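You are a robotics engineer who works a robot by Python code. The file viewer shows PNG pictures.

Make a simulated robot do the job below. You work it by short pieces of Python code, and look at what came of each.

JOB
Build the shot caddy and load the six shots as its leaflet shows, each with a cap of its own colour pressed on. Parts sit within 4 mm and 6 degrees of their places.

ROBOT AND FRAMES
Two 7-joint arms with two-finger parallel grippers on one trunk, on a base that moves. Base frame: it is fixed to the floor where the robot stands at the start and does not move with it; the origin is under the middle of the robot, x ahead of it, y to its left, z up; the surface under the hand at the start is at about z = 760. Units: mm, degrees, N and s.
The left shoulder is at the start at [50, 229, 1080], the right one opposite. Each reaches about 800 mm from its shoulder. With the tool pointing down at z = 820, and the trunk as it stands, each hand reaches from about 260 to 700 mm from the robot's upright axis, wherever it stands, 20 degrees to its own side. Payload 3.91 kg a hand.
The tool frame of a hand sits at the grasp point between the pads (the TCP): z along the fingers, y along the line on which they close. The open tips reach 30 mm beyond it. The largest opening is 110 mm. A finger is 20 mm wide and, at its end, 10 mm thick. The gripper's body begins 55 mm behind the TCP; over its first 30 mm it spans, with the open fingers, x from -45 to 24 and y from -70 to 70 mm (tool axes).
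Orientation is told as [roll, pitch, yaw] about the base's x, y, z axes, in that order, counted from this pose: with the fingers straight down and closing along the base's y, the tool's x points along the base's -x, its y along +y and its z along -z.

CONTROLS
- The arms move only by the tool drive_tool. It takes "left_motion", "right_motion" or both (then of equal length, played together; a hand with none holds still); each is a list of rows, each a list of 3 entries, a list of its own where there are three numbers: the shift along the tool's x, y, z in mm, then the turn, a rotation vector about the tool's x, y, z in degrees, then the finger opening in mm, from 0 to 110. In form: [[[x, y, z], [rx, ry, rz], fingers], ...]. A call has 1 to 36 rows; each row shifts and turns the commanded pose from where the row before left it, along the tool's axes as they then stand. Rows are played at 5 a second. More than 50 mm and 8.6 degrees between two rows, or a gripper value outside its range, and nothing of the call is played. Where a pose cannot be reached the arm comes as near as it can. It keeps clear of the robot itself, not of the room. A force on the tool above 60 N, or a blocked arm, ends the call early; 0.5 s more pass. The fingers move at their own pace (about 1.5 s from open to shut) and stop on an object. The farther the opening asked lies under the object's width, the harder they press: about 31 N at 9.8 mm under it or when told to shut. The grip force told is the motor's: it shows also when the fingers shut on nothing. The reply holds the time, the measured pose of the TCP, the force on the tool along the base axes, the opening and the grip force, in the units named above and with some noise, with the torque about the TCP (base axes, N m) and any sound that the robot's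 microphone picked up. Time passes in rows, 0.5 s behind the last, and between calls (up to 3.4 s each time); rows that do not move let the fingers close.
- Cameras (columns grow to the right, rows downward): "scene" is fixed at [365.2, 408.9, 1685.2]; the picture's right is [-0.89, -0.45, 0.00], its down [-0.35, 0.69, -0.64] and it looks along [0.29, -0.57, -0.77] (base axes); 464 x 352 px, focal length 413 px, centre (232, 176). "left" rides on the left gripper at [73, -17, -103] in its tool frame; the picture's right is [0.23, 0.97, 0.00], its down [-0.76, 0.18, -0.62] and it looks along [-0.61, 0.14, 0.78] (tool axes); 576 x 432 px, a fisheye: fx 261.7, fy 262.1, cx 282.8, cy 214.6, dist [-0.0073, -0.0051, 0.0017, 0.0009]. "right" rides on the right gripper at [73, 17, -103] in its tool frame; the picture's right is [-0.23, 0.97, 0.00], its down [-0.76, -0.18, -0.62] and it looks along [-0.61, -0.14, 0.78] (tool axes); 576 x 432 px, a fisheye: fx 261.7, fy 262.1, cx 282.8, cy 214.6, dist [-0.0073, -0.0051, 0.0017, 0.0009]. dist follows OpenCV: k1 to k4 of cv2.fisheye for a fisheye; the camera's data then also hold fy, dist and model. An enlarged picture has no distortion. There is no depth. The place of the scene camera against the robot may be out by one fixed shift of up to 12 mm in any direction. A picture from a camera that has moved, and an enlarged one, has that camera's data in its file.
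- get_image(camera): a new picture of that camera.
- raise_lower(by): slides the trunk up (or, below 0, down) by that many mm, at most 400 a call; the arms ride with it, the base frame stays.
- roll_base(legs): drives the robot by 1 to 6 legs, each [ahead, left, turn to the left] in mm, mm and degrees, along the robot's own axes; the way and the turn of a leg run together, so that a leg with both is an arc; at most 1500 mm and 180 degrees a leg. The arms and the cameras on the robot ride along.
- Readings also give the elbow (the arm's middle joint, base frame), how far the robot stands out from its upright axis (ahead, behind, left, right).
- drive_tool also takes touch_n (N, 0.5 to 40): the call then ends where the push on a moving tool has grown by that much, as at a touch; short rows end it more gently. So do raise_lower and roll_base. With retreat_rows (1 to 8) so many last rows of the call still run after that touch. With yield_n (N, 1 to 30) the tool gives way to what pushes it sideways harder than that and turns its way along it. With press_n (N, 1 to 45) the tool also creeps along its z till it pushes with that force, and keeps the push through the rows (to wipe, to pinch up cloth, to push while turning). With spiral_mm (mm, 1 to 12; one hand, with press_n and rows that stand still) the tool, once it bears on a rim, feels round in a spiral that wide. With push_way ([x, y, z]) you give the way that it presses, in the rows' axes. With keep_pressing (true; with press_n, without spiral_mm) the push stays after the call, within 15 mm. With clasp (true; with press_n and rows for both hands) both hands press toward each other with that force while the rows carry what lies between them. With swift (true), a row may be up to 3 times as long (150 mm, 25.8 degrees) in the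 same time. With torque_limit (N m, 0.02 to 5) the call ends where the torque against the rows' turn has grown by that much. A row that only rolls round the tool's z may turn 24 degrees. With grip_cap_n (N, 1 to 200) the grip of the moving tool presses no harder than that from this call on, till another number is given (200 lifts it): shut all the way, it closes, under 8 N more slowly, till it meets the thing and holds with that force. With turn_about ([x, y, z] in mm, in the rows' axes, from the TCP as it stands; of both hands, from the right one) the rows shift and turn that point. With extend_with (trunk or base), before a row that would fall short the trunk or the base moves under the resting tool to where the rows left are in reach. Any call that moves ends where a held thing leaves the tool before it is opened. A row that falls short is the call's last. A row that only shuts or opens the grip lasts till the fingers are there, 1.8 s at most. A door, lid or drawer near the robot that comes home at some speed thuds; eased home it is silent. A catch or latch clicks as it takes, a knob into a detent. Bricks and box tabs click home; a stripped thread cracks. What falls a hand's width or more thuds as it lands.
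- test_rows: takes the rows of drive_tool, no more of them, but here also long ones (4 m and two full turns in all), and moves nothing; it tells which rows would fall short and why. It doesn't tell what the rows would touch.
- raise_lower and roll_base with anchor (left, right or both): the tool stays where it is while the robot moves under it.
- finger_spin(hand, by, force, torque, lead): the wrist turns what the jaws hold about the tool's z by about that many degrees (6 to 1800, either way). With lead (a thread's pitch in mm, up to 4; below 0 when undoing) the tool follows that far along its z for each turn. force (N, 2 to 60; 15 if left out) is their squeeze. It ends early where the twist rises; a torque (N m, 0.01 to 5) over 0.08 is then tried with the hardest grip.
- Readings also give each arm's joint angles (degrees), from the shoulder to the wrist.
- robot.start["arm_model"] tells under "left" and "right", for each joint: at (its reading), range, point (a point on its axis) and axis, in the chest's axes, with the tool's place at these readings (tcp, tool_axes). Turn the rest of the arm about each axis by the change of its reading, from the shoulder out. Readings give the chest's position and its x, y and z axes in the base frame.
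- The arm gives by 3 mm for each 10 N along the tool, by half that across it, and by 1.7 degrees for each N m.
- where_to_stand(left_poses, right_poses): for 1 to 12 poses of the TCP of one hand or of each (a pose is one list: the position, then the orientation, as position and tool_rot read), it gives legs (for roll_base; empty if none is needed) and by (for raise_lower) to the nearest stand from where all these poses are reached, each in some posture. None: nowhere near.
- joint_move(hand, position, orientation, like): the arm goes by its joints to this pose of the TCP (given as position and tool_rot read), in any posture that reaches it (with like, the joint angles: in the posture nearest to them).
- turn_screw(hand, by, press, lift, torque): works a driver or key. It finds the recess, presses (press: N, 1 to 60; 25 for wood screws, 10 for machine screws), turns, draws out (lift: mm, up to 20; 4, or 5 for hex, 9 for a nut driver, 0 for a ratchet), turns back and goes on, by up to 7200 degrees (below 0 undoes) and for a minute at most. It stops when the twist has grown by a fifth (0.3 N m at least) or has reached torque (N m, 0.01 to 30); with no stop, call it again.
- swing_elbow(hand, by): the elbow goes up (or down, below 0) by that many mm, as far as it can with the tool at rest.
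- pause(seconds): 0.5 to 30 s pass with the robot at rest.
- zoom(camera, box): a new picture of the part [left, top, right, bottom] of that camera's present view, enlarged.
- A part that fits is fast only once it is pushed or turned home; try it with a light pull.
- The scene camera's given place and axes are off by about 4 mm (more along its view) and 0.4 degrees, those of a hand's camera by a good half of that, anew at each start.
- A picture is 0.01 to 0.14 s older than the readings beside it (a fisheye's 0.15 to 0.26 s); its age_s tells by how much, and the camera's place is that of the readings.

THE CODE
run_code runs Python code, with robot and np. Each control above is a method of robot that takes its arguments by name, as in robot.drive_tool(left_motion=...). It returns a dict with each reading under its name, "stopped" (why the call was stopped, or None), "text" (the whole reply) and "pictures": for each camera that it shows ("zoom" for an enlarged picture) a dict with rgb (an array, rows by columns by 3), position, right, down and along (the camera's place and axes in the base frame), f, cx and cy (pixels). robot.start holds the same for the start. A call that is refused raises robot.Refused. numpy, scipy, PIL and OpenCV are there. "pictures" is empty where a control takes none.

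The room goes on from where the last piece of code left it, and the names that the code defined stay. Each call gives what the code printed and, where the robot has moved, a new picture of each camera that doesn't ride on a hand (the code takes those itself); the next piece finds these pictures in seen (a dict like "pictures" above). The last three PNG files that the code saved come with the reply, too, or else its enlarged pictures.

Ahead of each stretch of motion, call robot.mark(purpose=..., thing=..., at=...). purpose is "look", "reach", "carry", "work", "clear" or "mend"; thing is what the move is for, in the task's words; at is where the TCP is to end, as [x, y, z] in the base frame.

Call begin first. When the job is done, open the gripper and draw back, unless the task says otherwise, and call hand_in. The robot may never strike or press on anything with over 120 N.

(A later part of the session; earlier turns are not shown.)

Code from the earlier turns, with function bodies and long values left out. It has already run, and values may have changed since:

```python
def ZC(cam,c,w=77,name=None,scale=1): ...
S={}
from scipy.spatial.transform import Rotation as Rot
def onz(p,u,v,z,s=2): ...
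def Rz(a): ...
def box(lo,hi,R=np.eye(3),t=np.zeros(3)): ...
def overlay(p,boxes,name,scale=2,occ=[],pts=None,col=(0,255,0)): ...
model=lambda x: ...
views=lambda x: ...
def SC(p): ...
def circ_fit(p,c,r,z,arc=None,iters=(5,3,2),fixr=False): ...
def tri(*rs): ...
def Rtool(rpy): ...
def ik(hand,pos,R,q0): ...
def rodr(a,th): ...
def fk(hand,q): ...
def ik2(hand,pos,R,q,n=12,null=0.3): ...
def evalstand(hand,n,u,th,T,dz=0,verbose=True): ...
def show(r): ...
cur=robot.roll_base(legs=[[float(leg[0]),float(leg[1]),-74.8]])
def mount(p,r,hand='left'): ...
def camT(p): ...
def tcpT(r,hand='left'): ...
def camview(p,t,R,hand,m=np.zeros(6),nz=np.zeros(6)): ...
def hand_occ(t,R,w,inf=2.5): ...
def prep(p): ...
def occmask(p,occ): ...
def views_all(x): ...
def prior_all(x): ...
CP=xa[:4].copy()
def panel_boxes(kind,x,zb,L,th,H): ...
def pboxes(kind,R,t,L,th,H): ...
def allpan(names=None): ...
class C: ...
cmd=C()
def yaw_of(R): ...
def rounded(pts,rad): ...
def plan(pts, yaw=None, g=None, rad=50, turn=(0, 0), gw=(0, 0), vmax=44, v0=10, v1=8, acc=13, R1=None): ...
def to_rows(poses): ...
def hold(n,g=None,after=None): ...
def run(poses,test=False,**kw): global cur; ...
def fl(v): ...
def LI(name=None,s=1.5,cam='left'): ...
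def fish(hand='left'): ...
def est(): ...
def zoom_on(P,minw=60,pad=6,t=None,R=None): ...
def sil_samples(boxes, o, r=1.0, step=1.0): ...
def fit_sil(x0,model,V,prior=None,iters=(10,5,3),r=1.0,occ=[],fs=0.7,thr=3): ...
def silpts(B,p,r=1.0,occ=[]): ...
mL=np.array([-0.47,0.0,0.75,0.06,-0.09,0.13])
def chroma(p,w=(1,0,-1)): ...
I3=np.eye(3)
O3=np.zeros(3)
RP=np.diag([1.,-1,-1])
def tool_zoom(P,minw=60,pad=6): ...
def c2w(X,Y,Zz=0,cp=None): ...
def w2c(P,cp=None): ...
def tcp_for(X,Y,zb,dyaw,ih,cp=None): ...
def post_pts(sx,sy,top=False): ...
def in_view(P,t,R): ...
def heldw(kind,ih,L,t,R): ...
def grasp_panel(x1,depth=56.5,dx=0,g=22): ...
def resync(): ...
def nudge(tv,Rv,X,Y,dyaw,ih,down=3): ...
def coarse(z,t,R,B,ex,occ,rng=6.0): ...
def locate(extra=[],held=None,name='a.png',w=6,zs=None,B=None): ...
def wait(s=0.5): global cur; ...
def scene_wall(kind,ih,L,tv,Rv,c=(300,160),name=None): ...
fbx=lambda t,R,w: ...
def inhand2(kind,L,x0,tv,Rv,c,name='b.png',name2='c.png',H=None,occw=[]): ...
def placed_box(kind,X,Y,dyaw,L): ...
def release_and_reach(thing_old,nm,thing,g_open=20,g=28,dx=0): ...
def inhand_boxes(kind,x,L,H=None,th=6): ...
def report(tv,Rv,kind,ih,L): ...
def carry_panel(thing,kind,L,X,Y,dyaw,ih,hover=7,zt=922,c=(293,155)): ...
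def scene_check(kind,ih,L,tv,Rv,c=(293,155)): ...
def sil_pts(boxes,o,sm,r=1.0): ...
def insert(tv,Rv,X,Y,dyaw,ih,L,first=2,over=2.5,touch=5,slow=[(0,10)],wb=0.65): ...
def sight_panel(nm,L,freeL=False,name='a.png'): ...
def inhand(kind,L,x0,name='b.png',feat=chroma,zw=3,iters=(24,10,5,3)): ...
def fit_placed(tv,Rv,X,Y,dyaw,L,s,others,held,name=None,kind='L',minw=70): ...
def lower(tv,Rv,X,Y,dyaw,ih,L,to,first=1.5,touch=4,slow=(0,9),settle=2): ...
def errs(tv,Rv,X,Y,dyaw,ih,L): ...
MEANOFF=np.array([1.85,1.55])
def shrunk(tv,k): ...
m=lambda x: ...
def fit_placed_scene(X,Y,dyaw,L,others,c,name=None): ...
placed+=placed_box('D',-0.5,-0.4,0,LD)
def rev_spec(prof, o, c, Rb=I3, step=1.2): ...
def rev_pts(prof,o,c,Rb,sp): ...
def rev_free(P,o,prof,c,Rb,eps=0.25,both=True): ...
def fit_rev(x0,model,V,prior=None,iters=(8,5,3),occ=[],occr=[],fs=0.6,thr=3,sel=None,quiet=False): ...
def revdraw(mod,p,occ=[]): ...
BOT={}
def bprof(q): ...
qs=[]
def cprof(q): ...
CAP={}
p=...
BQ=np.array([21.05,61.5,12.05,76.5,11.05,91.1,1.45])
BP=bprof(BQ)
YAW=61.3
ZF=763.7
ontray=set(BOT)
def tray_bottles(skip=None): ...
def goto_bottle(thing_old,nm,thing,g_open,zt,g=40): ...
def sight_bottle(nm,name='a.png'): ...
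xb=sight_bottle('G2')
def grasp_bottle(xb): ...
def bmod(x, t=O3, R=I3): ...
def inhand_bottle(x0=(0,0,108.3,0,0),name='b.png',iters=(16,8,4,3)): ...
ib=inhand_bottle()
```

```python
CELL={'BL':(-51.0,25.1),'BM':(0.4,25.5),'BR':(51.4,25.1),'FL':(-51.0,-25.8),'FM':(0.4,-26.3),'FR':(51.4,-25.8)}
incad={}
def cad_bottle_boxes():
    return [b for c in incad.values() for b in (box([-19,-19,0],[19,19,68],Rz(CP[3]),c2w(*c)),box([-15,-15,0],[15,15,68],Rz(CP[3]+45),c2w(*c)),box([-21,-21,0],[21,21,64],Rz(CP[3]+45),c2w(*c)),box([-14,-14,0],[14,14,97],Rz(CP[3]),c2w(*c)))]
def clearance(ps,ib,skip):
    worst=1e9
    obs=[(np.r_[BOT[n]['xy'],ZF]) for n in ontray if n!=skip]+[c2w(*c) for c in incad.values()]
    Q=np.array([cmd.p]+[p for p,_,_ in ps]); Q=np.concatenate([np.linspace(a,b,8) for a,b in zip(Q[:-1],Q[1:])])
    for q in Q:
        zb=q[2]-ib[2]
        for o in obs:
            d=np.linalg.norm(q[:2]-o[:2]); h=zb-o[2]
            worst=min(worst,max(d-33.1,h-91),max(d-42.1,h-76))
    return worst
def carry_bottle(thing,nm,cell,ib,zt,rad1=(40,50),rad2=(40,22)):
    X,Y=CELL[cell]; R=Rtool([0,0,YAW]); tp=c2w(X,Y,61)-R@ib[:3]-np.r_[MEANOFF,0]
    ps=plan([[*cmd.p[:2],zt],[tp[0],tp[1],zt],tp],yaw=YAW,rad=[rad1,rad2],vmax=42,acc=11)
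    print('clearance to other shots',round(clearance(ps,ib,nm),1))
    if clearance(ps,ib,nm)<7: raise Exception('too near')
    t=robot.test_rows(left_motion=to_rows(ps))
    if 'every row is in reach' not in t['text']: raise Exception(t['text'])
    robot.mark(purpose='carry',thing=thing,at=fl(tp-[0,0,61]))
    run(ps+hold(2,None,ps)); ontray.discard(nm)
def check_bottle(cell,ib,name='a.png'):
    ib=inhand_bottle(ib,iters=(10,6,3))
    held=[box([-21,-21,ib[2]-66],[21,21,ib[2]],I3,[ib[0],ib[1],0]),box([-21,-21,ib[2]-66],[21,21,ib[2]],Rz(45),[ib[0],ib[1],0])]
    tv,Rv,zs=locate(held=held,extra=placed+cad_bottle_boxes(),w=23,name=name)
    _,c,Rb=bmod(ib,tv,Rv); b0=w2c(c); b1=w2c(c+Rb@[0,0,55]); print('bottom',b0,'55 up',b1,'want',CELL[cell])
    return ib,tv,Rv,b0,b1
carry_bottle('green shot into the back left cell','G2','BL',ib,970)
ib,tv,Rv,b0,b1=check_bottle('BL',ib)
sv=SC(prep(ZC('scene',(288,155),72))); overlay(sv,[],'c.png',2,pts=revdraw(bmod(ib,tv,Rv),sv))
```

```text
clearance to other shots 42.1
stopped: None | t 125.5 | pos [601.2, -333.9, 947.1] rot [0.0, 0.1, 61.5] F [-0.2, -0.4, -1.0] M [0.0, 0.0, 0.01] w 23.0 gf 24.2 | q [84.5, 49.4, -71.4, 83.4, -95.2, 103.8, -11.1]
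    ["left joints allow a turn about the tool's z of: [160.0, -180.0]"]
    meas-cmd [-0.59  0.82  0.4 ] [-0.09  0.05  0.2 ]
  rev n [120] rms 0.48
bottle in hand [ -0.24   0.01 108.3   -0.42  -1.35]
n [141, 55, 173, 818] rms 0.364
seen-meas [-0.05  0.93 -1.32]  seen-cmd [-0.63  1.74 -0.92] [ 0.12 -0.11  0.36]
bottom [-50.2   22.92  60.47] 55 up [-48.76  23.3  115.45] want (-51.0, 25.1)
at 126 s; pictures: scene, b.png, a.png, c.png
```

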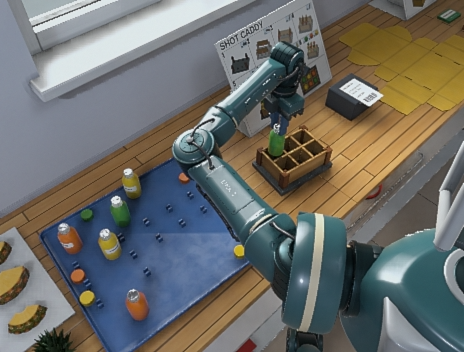

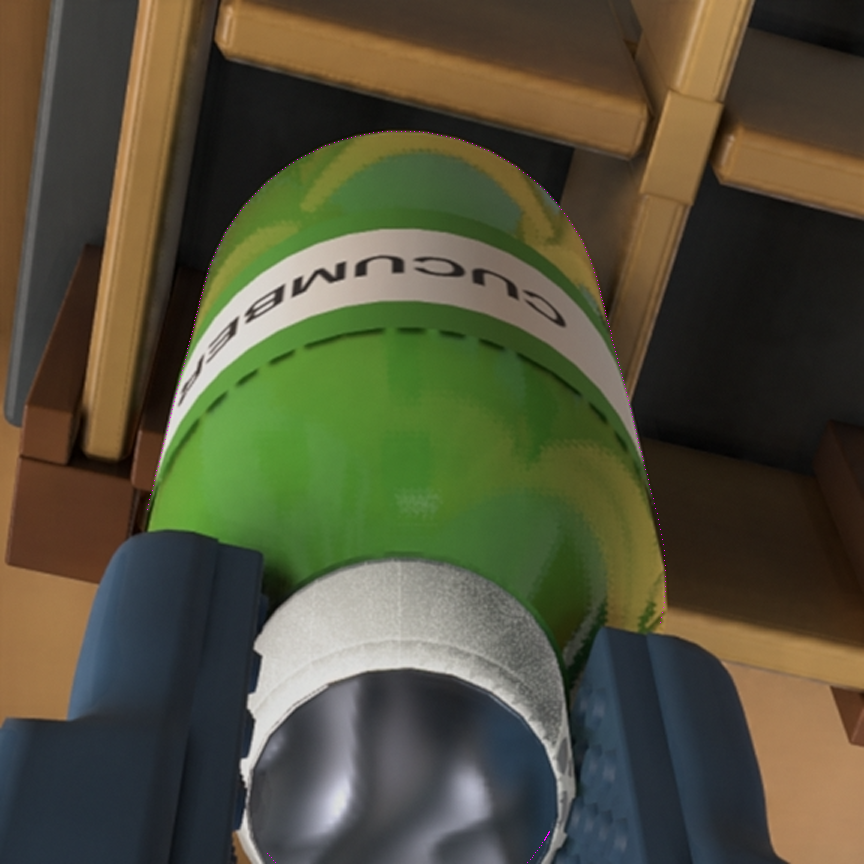

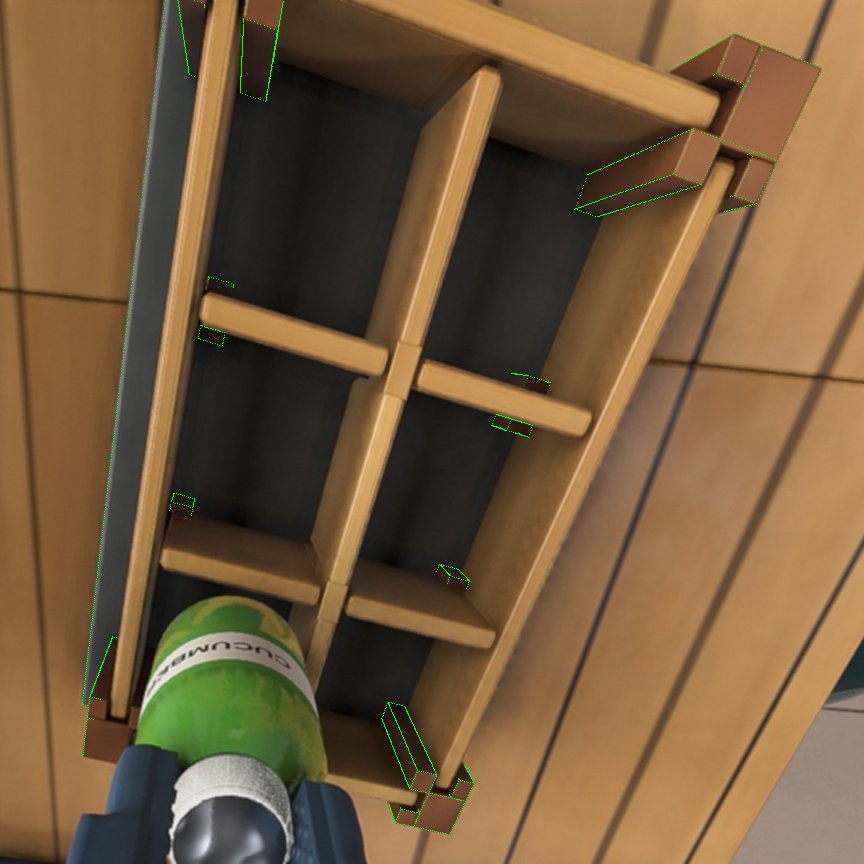

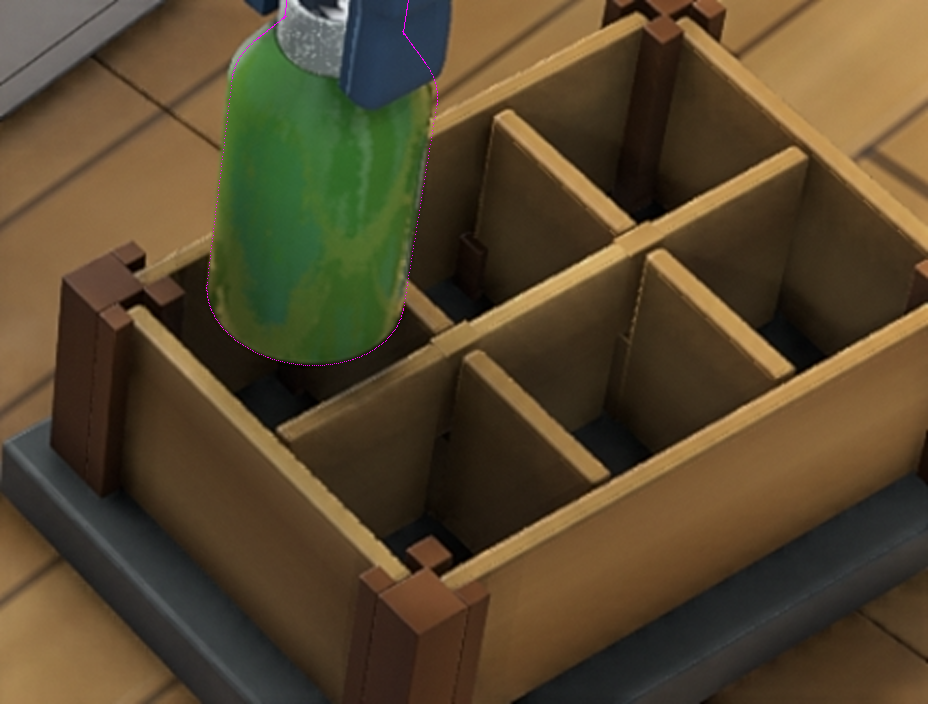

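```python
def lower_bottle(cell,b0,touch=4,k=0.85):
    X,Y=CELL[cell]; d=Rz(CP[3])@np.array([X-b0[0],Y-b0[1],0])*k; p=cmd.p+d; D=b0[2]; R1=cmd.R
    zs_=[1.5]; z=1.5; v=2.
    while z<D+2-1e-6:
        if z<8: v=2.2
        elif z>D-2.5: v=1.25
        else: v=min(v+1.5,5,max(2,(D-1.5-z)*0.6))
        z=min(z+v,D+2); zs_.append(z)
    ps=[(p-[0,0,z],R1,cmd.g) for z in zs_]; z0=cur['left_position'][2]
    run(ps,touch_n=touch); dz=z0-cur['left_position'][2]; print('went down',round(dz,1),'of',round(D,1))
    if cur['stopped']: cmd.p=p-[0,0,dz]; cmd.R=R1
    return D-dz
left=lower_bottle('BL',b0)
ib2,tv,Rv,b0,b1=check_bottle('BL',ib)
```

```text
stopped: stopped in row 19 (left hand): the force on the tool changed by as much as was asked; the commanded pose now lies on the row's line, as far along as the tool got | t 129.9 | pos [602.6, -334.8, 886.0] rot [-0.1, 0.0, 61.5] F [0.9, 0.6, 0.1] M [0.02, -0.08, 0.04] w 23.0 gf 23.4 | q [78.4, 50.1, -73.2, 83.7, -98.3, 96.8, -11.8]
    ["left joints allow a turn about the tool's z of: [160.0, -180.0]", "stopped in row 19 (left hand): the force on the tool changed by as much as was asked; the commanded pose now lies on the row's line, as far along as the tool got"]
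    resynced
went down 61.1 of 60.5
  rev n [80] rms 0.51
bottle in hand [  0.45   0.08 108.12  -0.57   0.03]
n [104, 22, 158, 697] rms 0.343
seen-meas [ 2.02  1.33 -0.6 ]  seen-cmd [ 0.88  1.54 -0.19] [ 0.06 -0.06  0.44]
bottom [-50.59  26.11   0.27] 55 up [-50.54  26.63  55.27] want (-51.0, 25.1)
at 130 s; pictures: scene, b.png, a.png
```

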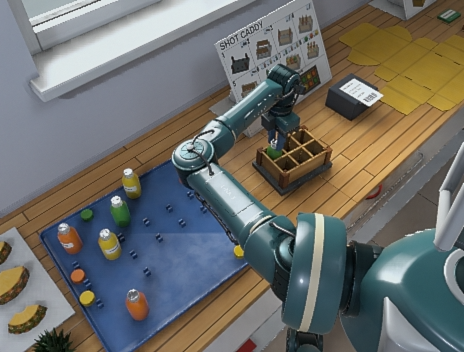

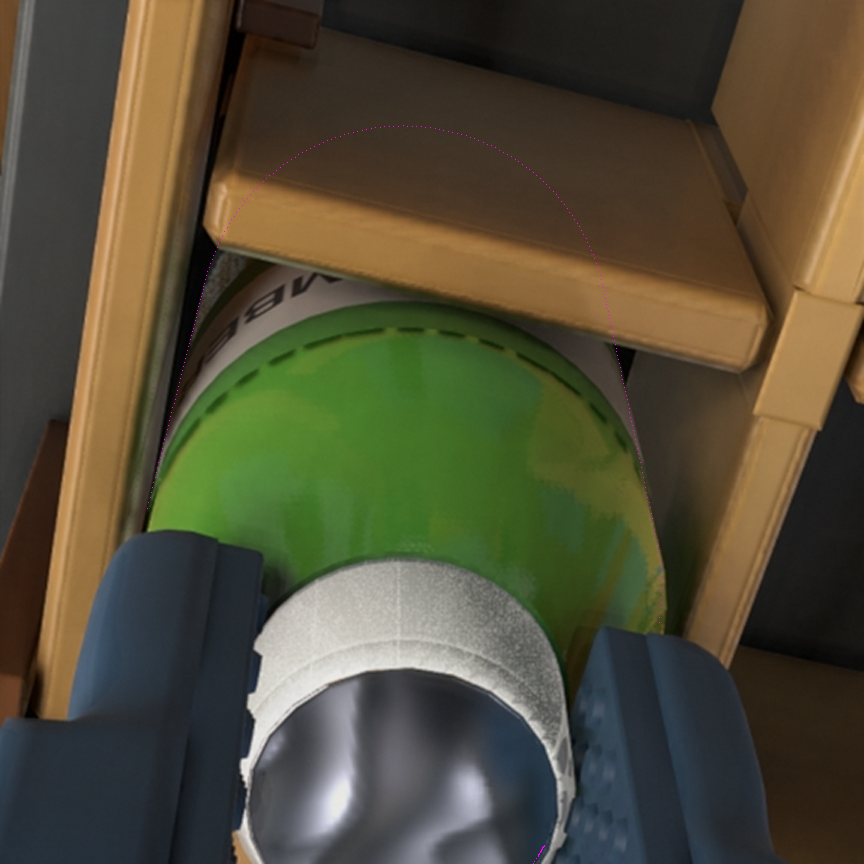

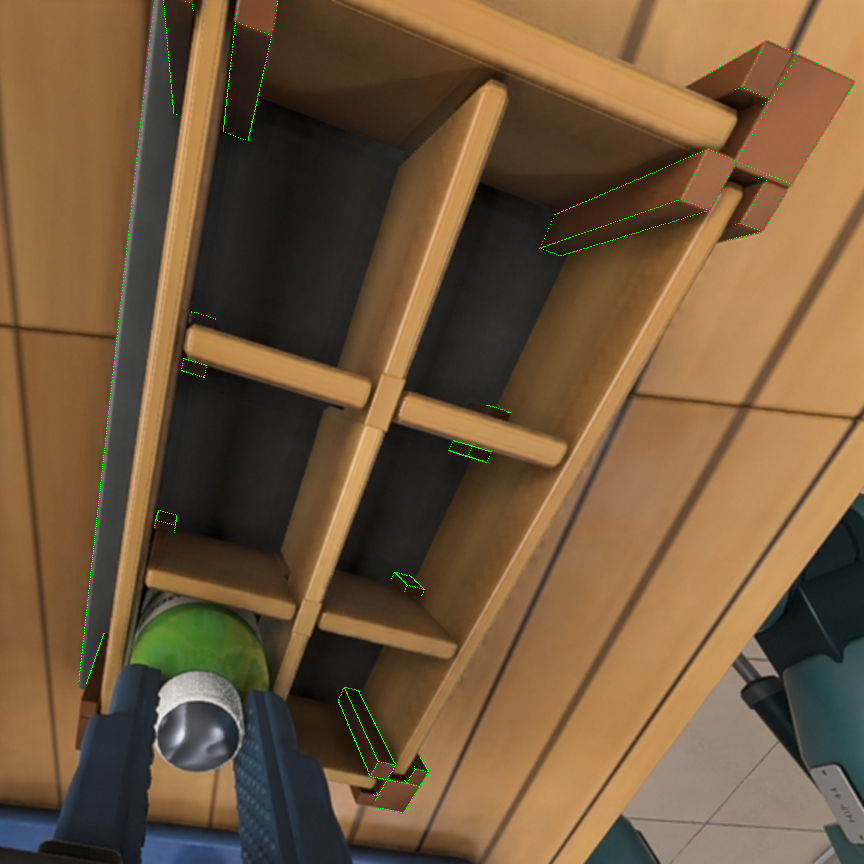

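```python
incad['BL']=(-51.2,26.1)
goto_bottle('green shot in the back left cell','Y1','yellow shot for the back middle cell',33,935)
xb=sight_bottle('Y1')
```

```text
stopped: None | t 130.4 | pos [602.5, -334.8, 886.0] rot [-0.1, 0.0, 61.5] F [0.0, -0.7, -0.1] M [0.01, 0.0, 0.03] w 33.2 gf 0.0 | q [78.4, 50.1, -73.2, 83.7, -98.3, 96.8, -11.8]
    ["left joints allow a turn about the tool's z of: [160.0, -180.0]"]
    meas-cmd [-1.24  0.21  0.4 ] [-0.05 -0.09  0.2 ]
stopped: None | t 133.7 | pos [906.5, -76.8, 904.1] rot [0.0, 0.3, 61.4] F [0.0, -0.2, -0.5] M [-0.01, -0.01, 0.0] w 39.6 gf 0.0 | q [72.2, 86.8, -68.2, 63.8, -92.4, 93.1, -67.2]
    ["left joints allow a turn about the tool's z of: [100.0, -230.0]"]
    meas-cmd [-1.38  1.01  2.1 ] [-0.26  0.14  0.1 ]
  rev n [171] rms 0.50
Y1 [909.13 -77.79 763.52] in tool [ -0.61  -1.08 138.48]
at 134 s; pictures: scene, a.png
```

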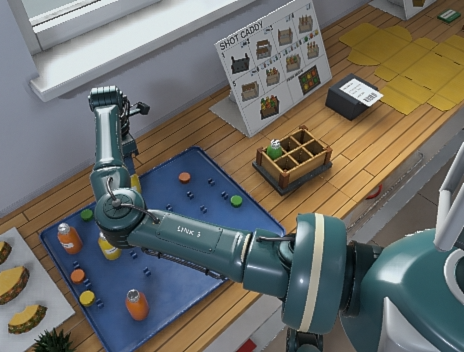

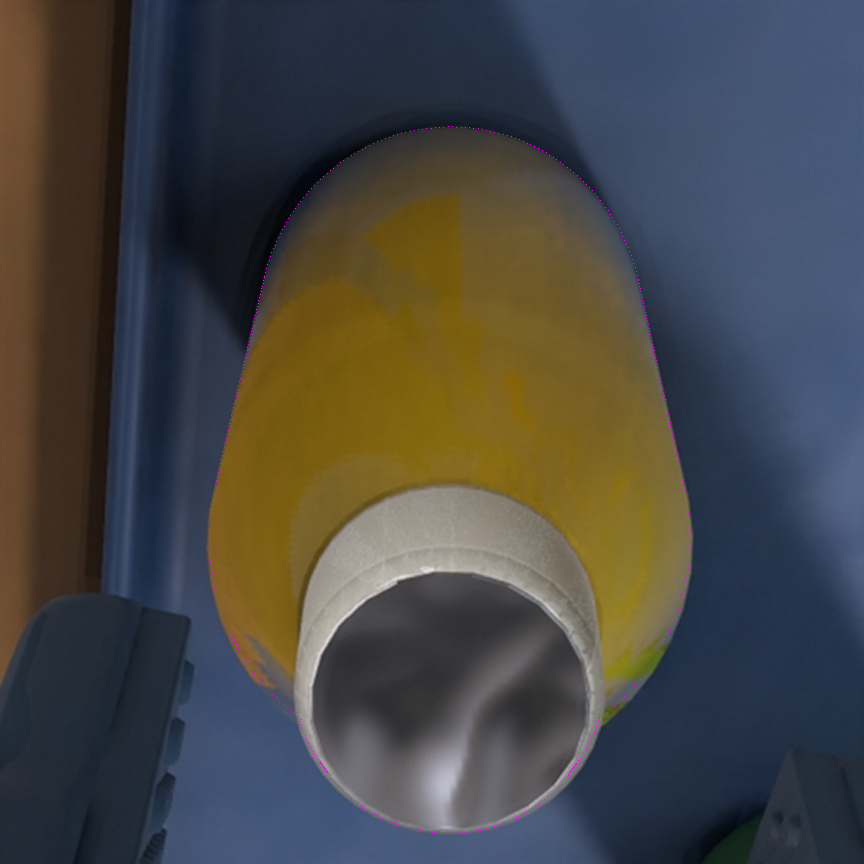

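```python
MEANOFF=np.array([0.9,1.6])
def inhand_bottle(x0=(0,0,108.3,0,0),name='b.png',iters=(16,8,4,3)):
    x0=np.array(x0,float)
    P=[[a,b,z] for a in (-15,23) for b in (-23,23) for z in (109,45)]+[[0,0,15]]
    z=tool_zoom(P,70,4); occ=hand_occ(O3,I3,23,1.0)[1:]+[box([-47,-85,-90],[24,85,-55])]
    x=fit_rev(x0,bmod,[z],occ=occ,iters=iters,prior=lambda x:[(x[2]-x0[2])*2,x[3]*3,x[4]*5])
    print('bottle in hand',x); overlay(z,[],name,1.2,pts=revdraw(bmod(x),z,occ)); return x
def pick_and_hover(nm,cell,thing,xb,zt,rad1=(60,60),rad2=(30,22),c=(293,150)):
    global ib,tv,Rv,b0,b1
    grasp_bottle(xb); ib=inhand_bottle()
    if not(21.5<cur['left_gripper_width']<25 and np.abs(ib[:2]).max()<3.5): raise Exception('grip is off')
    carry_bottle(thing,nm,cell,ib,zt,rad1,rad2)
    ib,tv,Rv,b0,b1=check_bottle(cell,ib)
    sv=SC(prep(ZC('scene',c,72))); overlay(sv,[],'c.png',2,pts=revdraw(bmod(ib,tv,Rv),sv))
pick_and_hover('Y1','BM','yellow shot into the back middle cell',xb,992,rad1=(80,90))
```

```text
stopped: None | t 135.6 | pos [907.1, -77.8, 873.2] rot [0.0, 0.2, 61.4] F [-0.3, 0.3, 0.2] M [0.01, -0.04, 0.02] w 23.0 gf 22.1 | q [68.7, 86.4, -70.1, 63.0, -90.4, 88.1, -67.5]
    ["left joints allow a turn about the tool's z of: [100.0, -240.0]"]
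    meas-cmd [-2.03 -0.01  1.04] [-0.18  0.1   0.1 ]
  rev n [119] rms 0.25
bottle in hand [ -1.01   0.35 108.7   -0.24  -0.07]
clearance to other shots 11.2
stopped: None | t 139.7 | pos [577.5, -380.3, 948.0] rot [-0.1, 0.0, 61.5] F [0.6, 0.0, -1.1] M [-0.03, -0.03, 0.0] w 23.0 gf 22.2 | q [89.0, 40.0, -77.2, 72.1, -94.7, 101.2, -12.4]
    ["left joints allow a turn about the tool's z of: [160.0, -180.0]"]
    meas-cmd [-0.98  0.57  1.29] [-0.05 -0.09  0.2 ]
  rev n [119] rms 0.28
bottle in hand [ -0.97   0.35 108.89  -0.25  -0.1 ]
n [0, 2, 317, 196, 724] rms 0.456
seen-meas [ 2.53  0.07 -1.2 ]  seen-cmd [1.55 0.64 0.09] [0.01 0.   0.1 ]
bottom [ 0.96 26.52 60.91] 55 up [  1.06  26.76 115.91] want (0.4, 25.5)
at 140 s; pictures: scene, b.png, a.png, c.png
```

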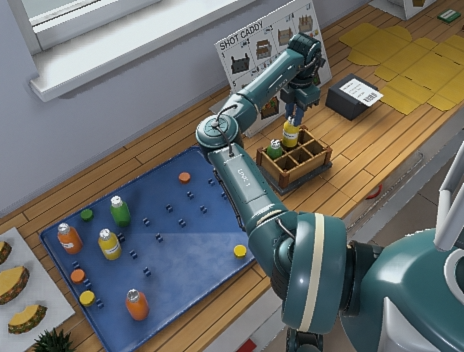

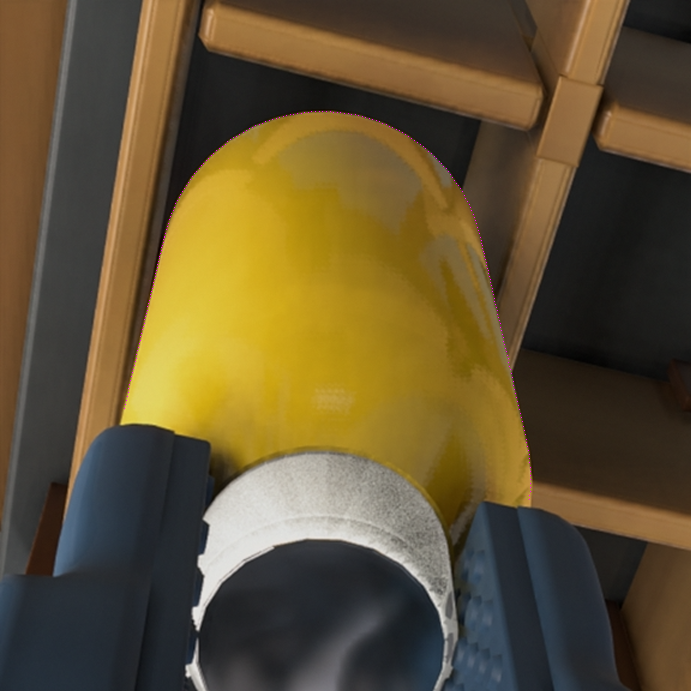

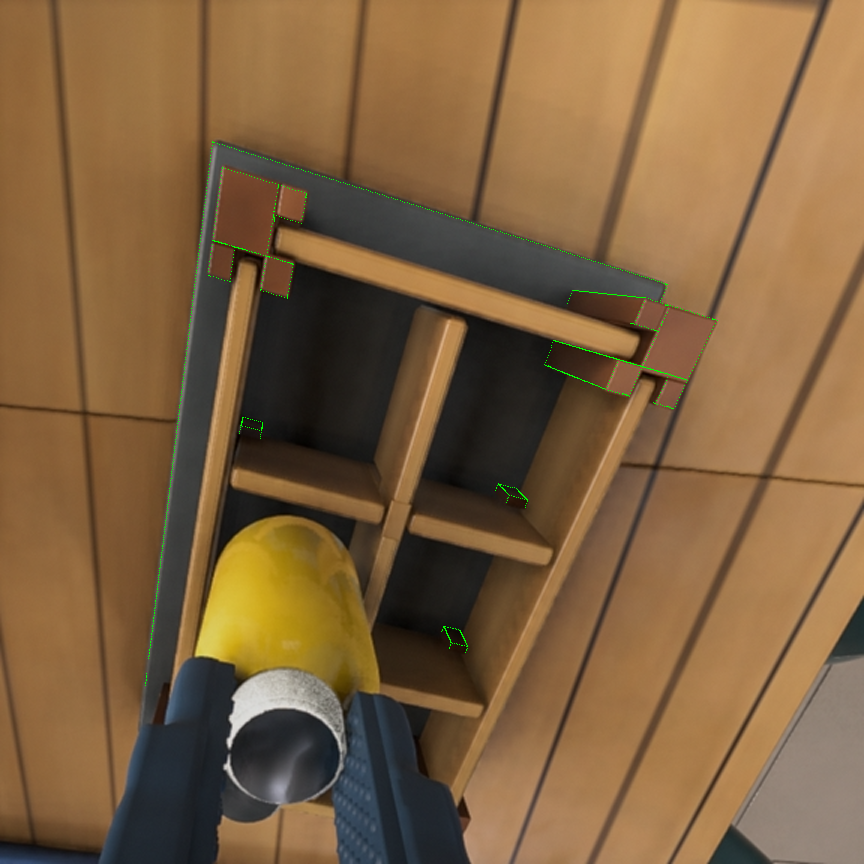

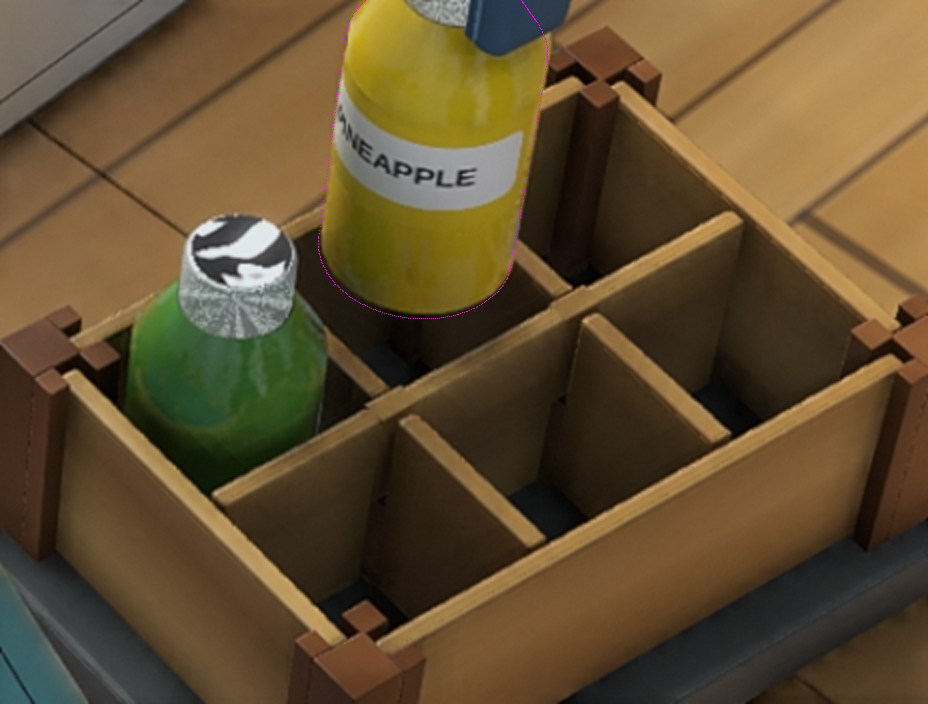

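```python
left=lower_bottle('BM',b0)
def seated(cell,ib):
    held=[box([-21,-21,ib[2]-66],[21,21,ib[2]],I3,[ib[0],ib[1],0]),box([-21,-21,ib[2]-66],[21,21,ib[2]],Rz(45),[ib[0],ib[1],0])]
    tv,Rv,zs=locate(held=held,extra=placed+cad_bottle_boxes(),w=23,name='a.png')
    _,c,Rb=bmod(ib,tv,Rv); b0=w2c(c); print('bottom',b0); return b0
b0=seated('BM',ib)
def way_to(xy,z,zt,g=40,yaw=None):
    tgt=np.r_[np.array(xy)-[0.3,0.6],z]
    return plan([[*cmd.p[:2],zt],[tgt[0],tgt[1],zt],tgt],yaw=YAW if yaw is None else yaw,g=g,rad=[(20,60),(60,20)],turn=(45,20),gw=(50,50))
for n in ('O2','O1'):
    ps=way_to(BOT[n]['xy'],902,935); ps+=[(ps[-1][0]-[0,0,30],ps[-1][1],40)]; run(ps,test=True)
```

```text
stopped: stopped in row 19 (left hand): the force on the tool changed by as much as was asked; the commanded pose now lies on the row's line, as far along as the tool got | t 144.0 | pos [578.1, -379.4, 885.6] rot [-0.1, 0.0, 61.5] F [-0.4, -0.3, 0.9] M [0.03, -0.04, 0.0] w 23.0 gf 22.2 | q [82.9, 41.0, -78.8, 73.5, -97.1, 94.7, -12.1]
    ["left joints allow a turn about the tool's z of: [160.0, -180.0]", "stopped in row 19 (left hand): the force on the tool changed by as much as was asked; the commanded pose now lies on the row's line, as far along as the tool got"]
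    resynced
went down 62.4 of 60.9
n [0, 0, 260, 207, 692] rms 0.44
seen-meas [ 1.92 -0.14  0.4 ]  seen-cmd [2.07 0.51 1.69] [ 0.27 -0.13  0.03]
bottom [-0.19 26.16  0.11]
19 rows: left hand would fall short: row 16, 17, 19 (row 16: joint 2, 6 at its end (1 is at the shoulder); short by 14.0 mm and 0.0 degrees; another posture of the arm reaches the last pose; with extend_with the robot looks for a place from which the rows are in reach)
20 rows: every row is in reach
at 144 s; pictures: scene, a.png
```

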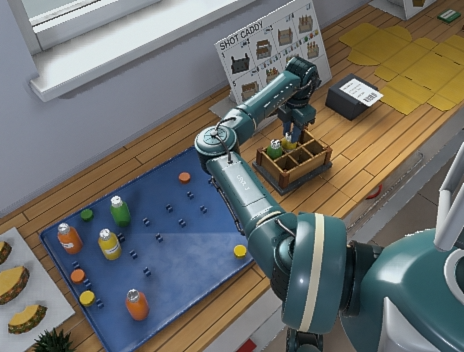

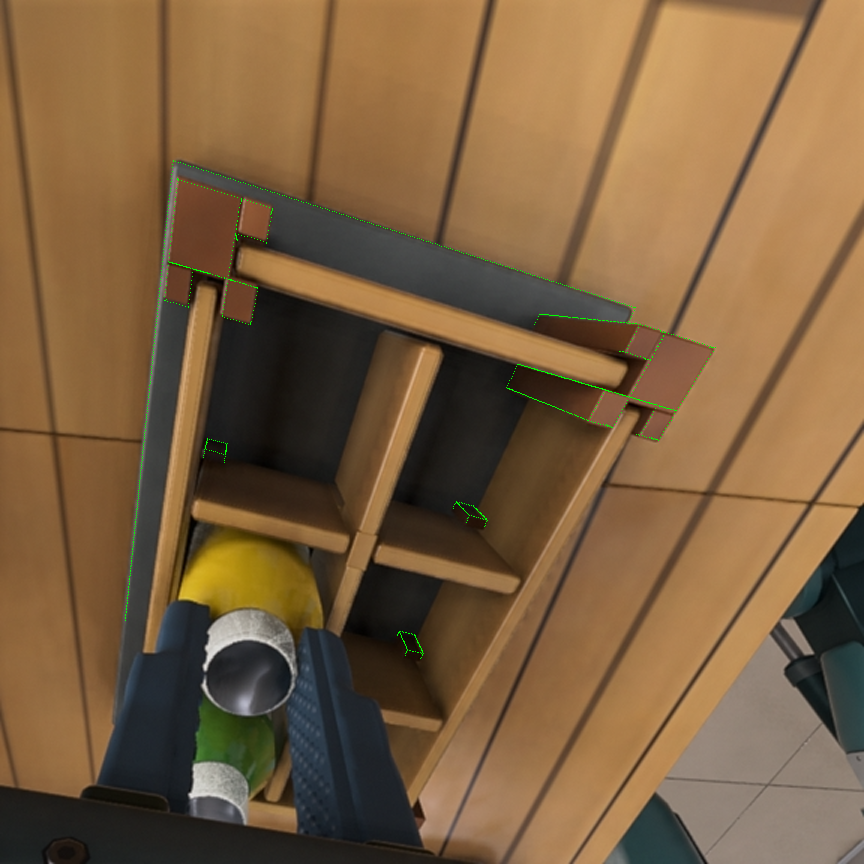

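```python
incad['BM']=(b0[0],b0[1])
def goto_bottle(thing_old,nm,thing,g_open,zt,g=40):
    robot.mark(purpose='clear',thing=thing_old,at=fl([*cmd.p[:2],zt]))
    run(hold(1,g_open))
    ps=way_to(BOT[nm]['xy'],902,zt,g)
    robot.mark(purpose='reach',thing=thing,at=fl([*ps[-1][0][:2],872]))
    run(ps+hold(2,None,ps))
goto_bottle('yellow shot in the back middle cell','O1','orange shot for the back right cell',33,935)
xb=sight_bottle('O1')
```

```text
stopped: None | t 144.6 | pos [578.1, -379.4, 885.5] rot [-0.1, 0.0, 61.5] F [0.0, -0.6, -0.3] M [-0.04, -0.03, 0.03] w 33.0 gf 0.0 | q [82.9, 41.0, -78.8, 73.6, -97.2, 94.7, -12.1]
    ["left joints allow a turn about the tool's z of: [160.0, -180.0]"]
    meas-cmd [0.15 0.64 1.19] [-0.05 -0.09  0.2 ]
stopped: None | t 148.9 | pos [941.4, 130.0, 902.3] rot [-0.4, 0.0, 61.2] F [-0.3, -0.4, 0.2] M [0.0, 0.01, 0.01] w 40.1 gf 0.0 | q [80.5, 108.4, -83.3, 61.6, -86.3, 88.9, -90.7]
    ["left joints allow a turn about the tool's z of: [80.0, -260.0]"]
    meas-cmd [-1.87  1.1   0.3 ] [-0.19 -0.35 -0.1 ]
  rev n [178] rms 0.55
O1 [943.69 129.67 763.75] in tool [ -0.88  -0.01 138.25]
at 149 s; pictures: scene, a.png
```

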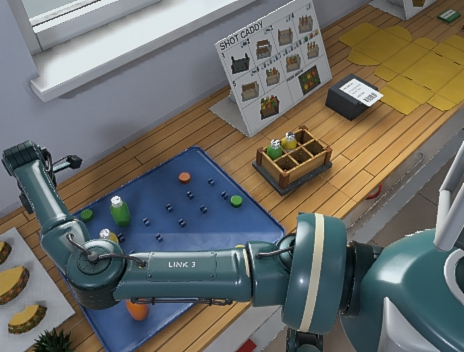

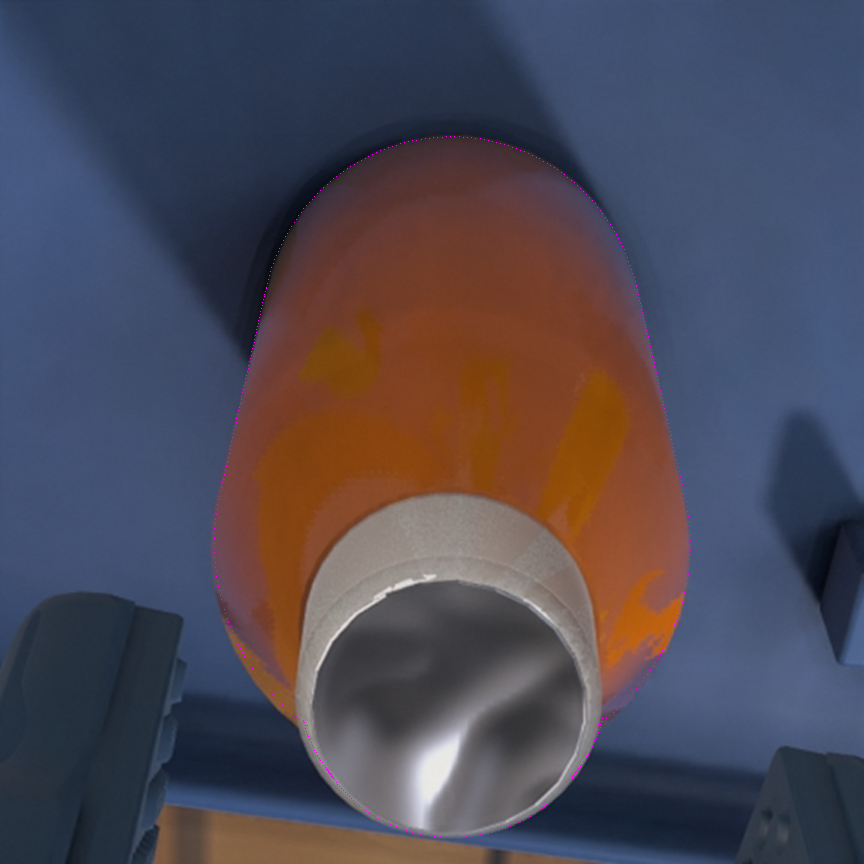

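```python
MEANOFF=np.array([1.3,1.2])
pick_and_hover('O1','BR','orange shot into the back right cell',xb,995,rad1=(70,70),c=(300,145))
```

```text
stopped: None | t 150.6 | pos [940.7, 131.9, 872.7] rot [-0.4, 0.0, 61.2] F [0.4, -0.6, 0.0] M [0.02, 0.02, -0.01] w 23.0 gf 21.7 | q [80.2, 107.9, -89.5, 61.2, -83.1, 83.4, -91.1]
    ["left joints allow a turn about the tool's z of: [80.0, -260.0]"]
    meas-cmd [-2.99  2.23  0.43] [-0.19 -0.35 -0.1 ]
  rev n [121] rms 0.30
bottle in hand [ -0.23   0.28 108.99  -0.21   0.16]
clearance to other shots 10.5
stopped: None | t 155.9 | pos [553.4, -426.4, 947.7] rot [-0.1, 0.3, 61.3] F [-0.4, 0.2, -0.3] M [-0.01, -0.01, 0.03] w 23.0 gf 22.1 | q [91.3, 30.0, -80.7, 59.1, -94.3, 98.9, -15.2]
    ["left joints allow a turn about the tool's z of: [150.0, -190.0]"]
    meas-cmd [-0.29 -2.03  0.71] [-0.31  0.06  0.  ]
  rev n [122] rms 0.30
bottle in hand [ -0.14   0.31 109.11  -0.28   0.01]
n [0, 0, 263, 218, 652] rms 0.409
seen-meas [1.56 1.13 0.67]  seen-cmd [ 1.26 -0.9   1.38] [ 0.15 -0.17  0.21]
bottom [52.95 26.19 62.25] 55 up [ 53.15  26.38 117.25] want (51.4, 25.1)
at 156 s; pictures: scene, b.png, a.png, c.png
```

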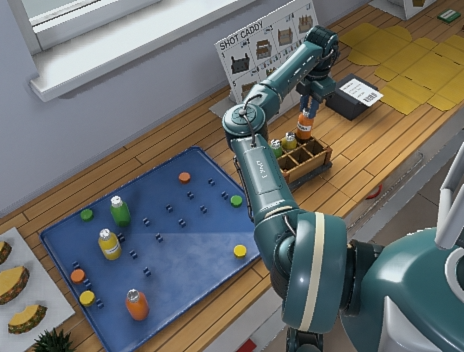

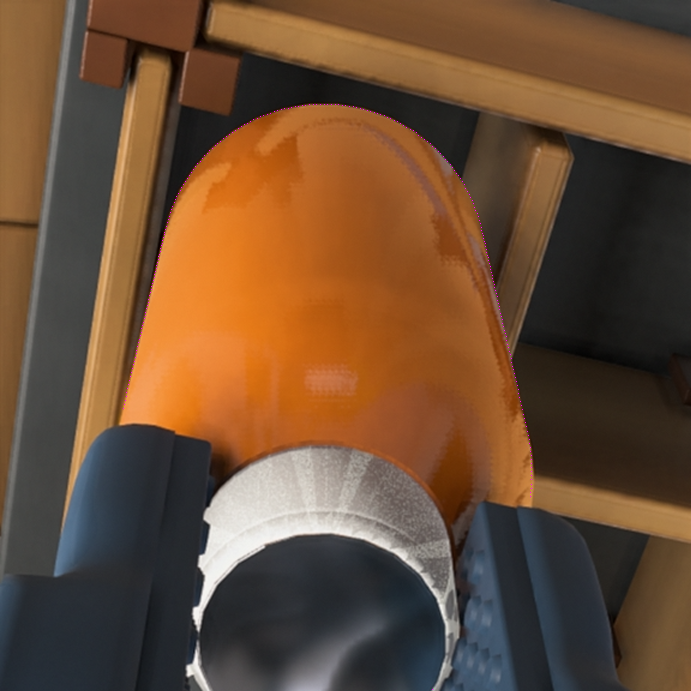

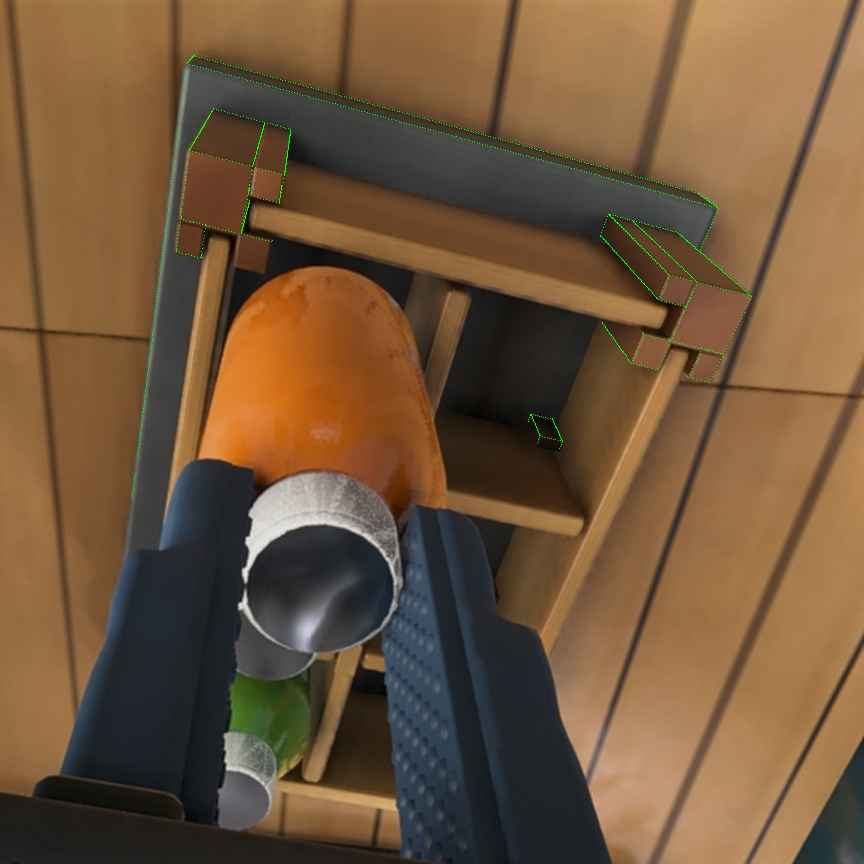

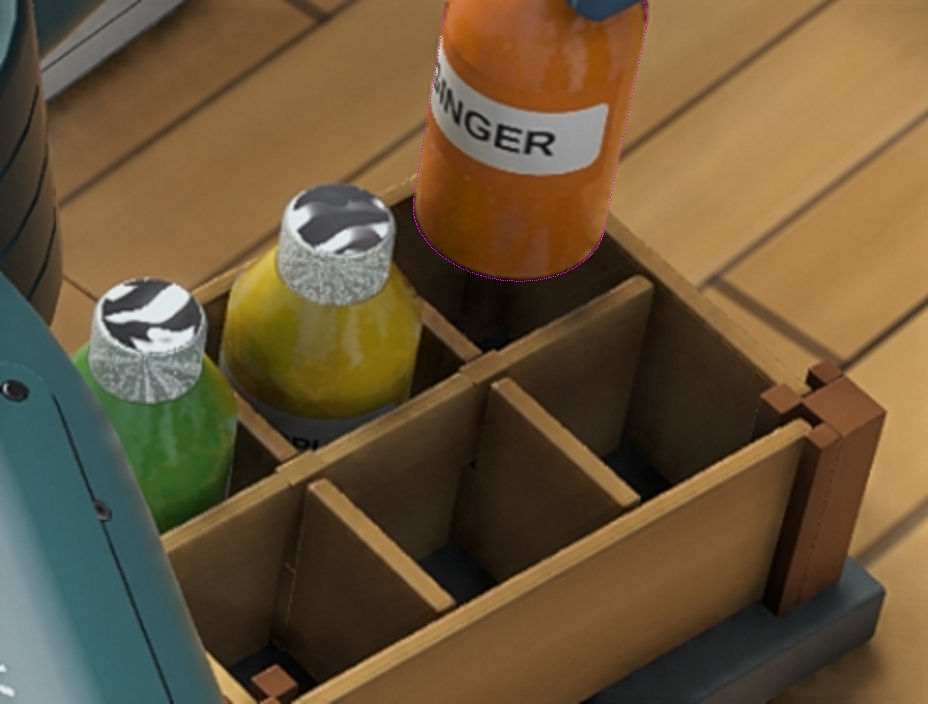

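```python
CELL['BR']=(51.6,25.0); CELL['FR']=(51.6,-25.7)
left=lower_bottle('BR',b0)
b0=seated('BR',ib)
```

```text
stopped: None | t 160.0 | pos [553.6, -422.7, 886.5] rot [0.0, 0.0, 61.3] F [-0.6, 1.0, 1.2] M [0.11, -0.01, 0.01] w 23.0 gf 22.4 | q [85.3, 31.0, -82.1, 60.8, -96.2, 92.8, -14.7]
    ["left joints allow a turn about the tool's z of: [150.0, -190.0]"]
    meas-cmd [0.25 0.18 3.76] [ 0.  0. -0.]
went down 61.2 of 62.3
n [0, 275, 225, 624] rms 0.412
seen-meas [ 1.6   0.62 -0.6 ]  seen-cmd [1.85 0.8  3.15] [ 0.09 -0.12  0.22]
bottom [50.17 24.83 -0.22]
at 160 s; pictures: scene, a.png
```

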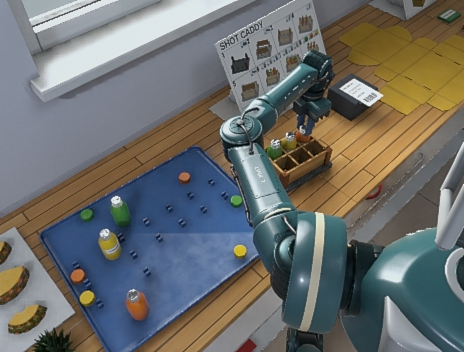

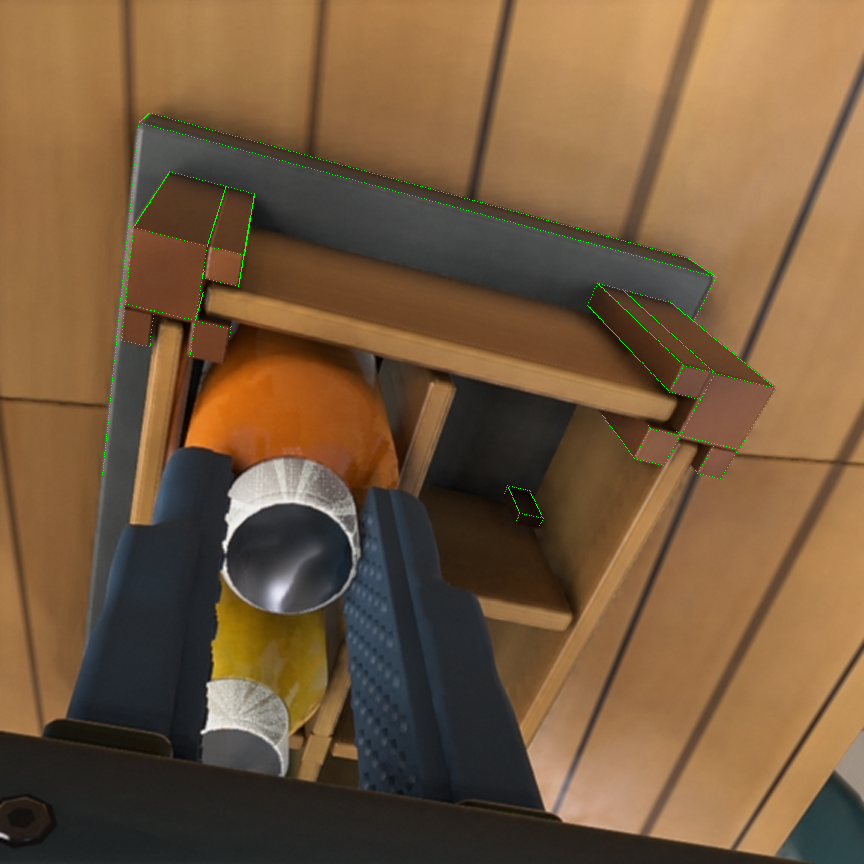

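```python
incad['BR']=(b0[0],b0[1])
goto_bottle('orange shot in the back right cell','Y2','yellow shot for the front left cell',33,935)
xb=sight_bottle('Y2')
```

```text
stopped: None | t 160.5 | pos [553.3, -424.3, 883.9] rot [0.0, 0.0, 61.3] F [-0.3, -0.1, 0.5] M [0.02, 0.01, 0.0] w 33.1 gf 0.0 | q [85.1, 31.0, -82.2, 60.8, -96.3, 92.6, -14.7]
    ["left joints allow a turn about the tool's z of: [150.0, -190.0]"]
    meas-cmd [-0.05 -1.42  1.16] [ 0.  0. -0.]
stopped: None | t 164.8 | pos [844.2, 99.2, 903.4] rot [0.0, 0.3, 61.6] F [0.2, 0.6, 0.7] M [-0.02, 0.03, -0.06] w 39.2 gf 0.1 | q [87.7, 120.1, -87.2, 92.8, -88.6, 90.7, -71.0]
    ["left joints allow a turn about the tool's z of: [100.0, -240.0]"]
    meas-cmd [-2.72  1.06  1.4 ] [-0.26  0.14  0.3 ]
  rev n [175] rms 0.54
Y2 [847.65  99.54 763.08] in tool [ -1.58   0.04 138.92]
at 165 s; pictures: scene, a.png
```

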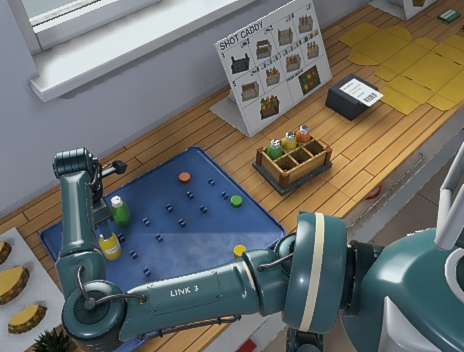

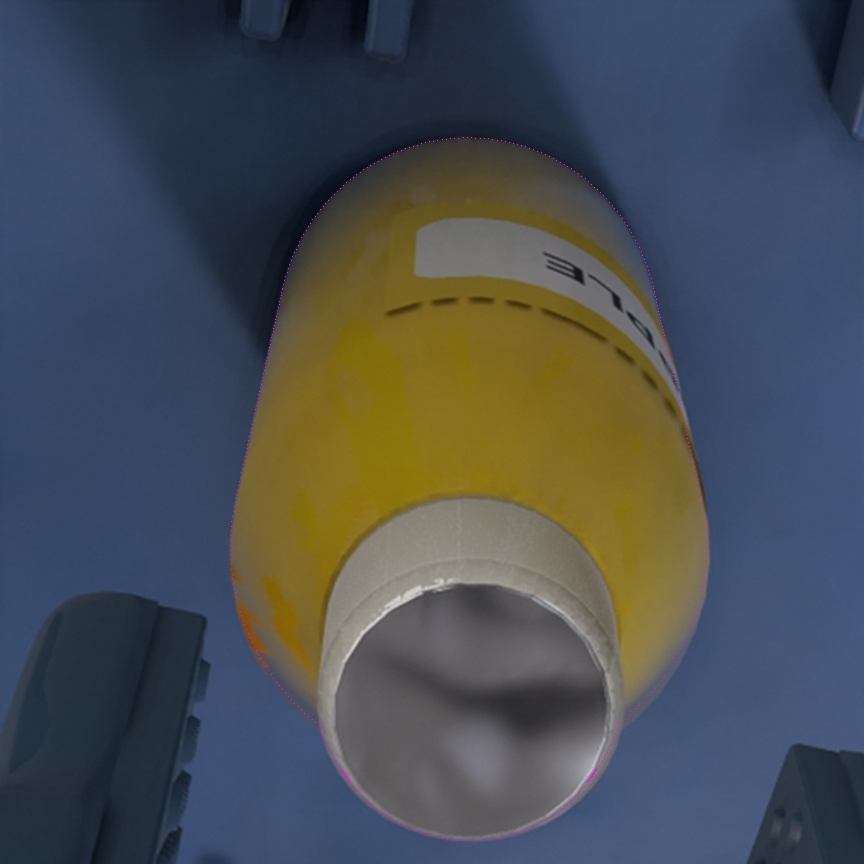

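```python
MEANOFF=np.array([1.3,1.0])
pick_and_hover('Y2','FL','yellow shot into the front left cell',xb,978,rad1=(60,70),rad2=(40,24),c=(288,155))
```

```text
stopped: None | t 166.7 | pos [845.5, 101.9, 872.4] rot [0.1, 0.3, 61.6] F [1.1, -0.2, -0.5] M [0.0, 0.05, -0.03] w 23.0 gf 24.2 | q [88.5, 120.1, -92.6, 92.6, -89.2, 86.0, -71.3]
    ["left joints allow a turn about the tool's z of: [100.0, -240.0]"]
    meas-cmd [-2.15  2.36  0.46] [-0.22  0.23  0.3 ]
  rev n [121] rms 0.41
bottle in hand [  0.26  -0.32 108.34   0.16  -0.15]
clearance to other shots 10.2
stopped: None | t 171.0 | pos [556.7, -310.5, 948.7] rot [0.0, 0.3, 61.6] F [0.3, 0.3, -0.4] M [0.03, 0.01, 0.02] w 23.0 gf 23.9 | q [88.4, 51.7, -77.3, 94.5, -90.1, 101.2, -1.1]
    ["left joints allow a turn about the tool's z of: [170.0, -170.0]"]
    meas-cmd [-0.88 -1.32  2.35] [-0.26  0.14  0.3 ]
  rev n [121] rms 0.47
bottle in hand [  0.34  -0.29 108.31   0.11  -0.08]
n [1, 43, 362] rms 0.349
seen-meas [ 1.68  0.5  -1.23]  seen-cmd [ 0.8  -0.82  1.12] [ 0.03 -0.06  0.49]
bottom [-49.19 -25.34  62.15] 55 up [-49.06 -25.47 117.15] want (-51.0, -25.8)
at 171 s; pictures: scene, b.png, a.png, c.png
```

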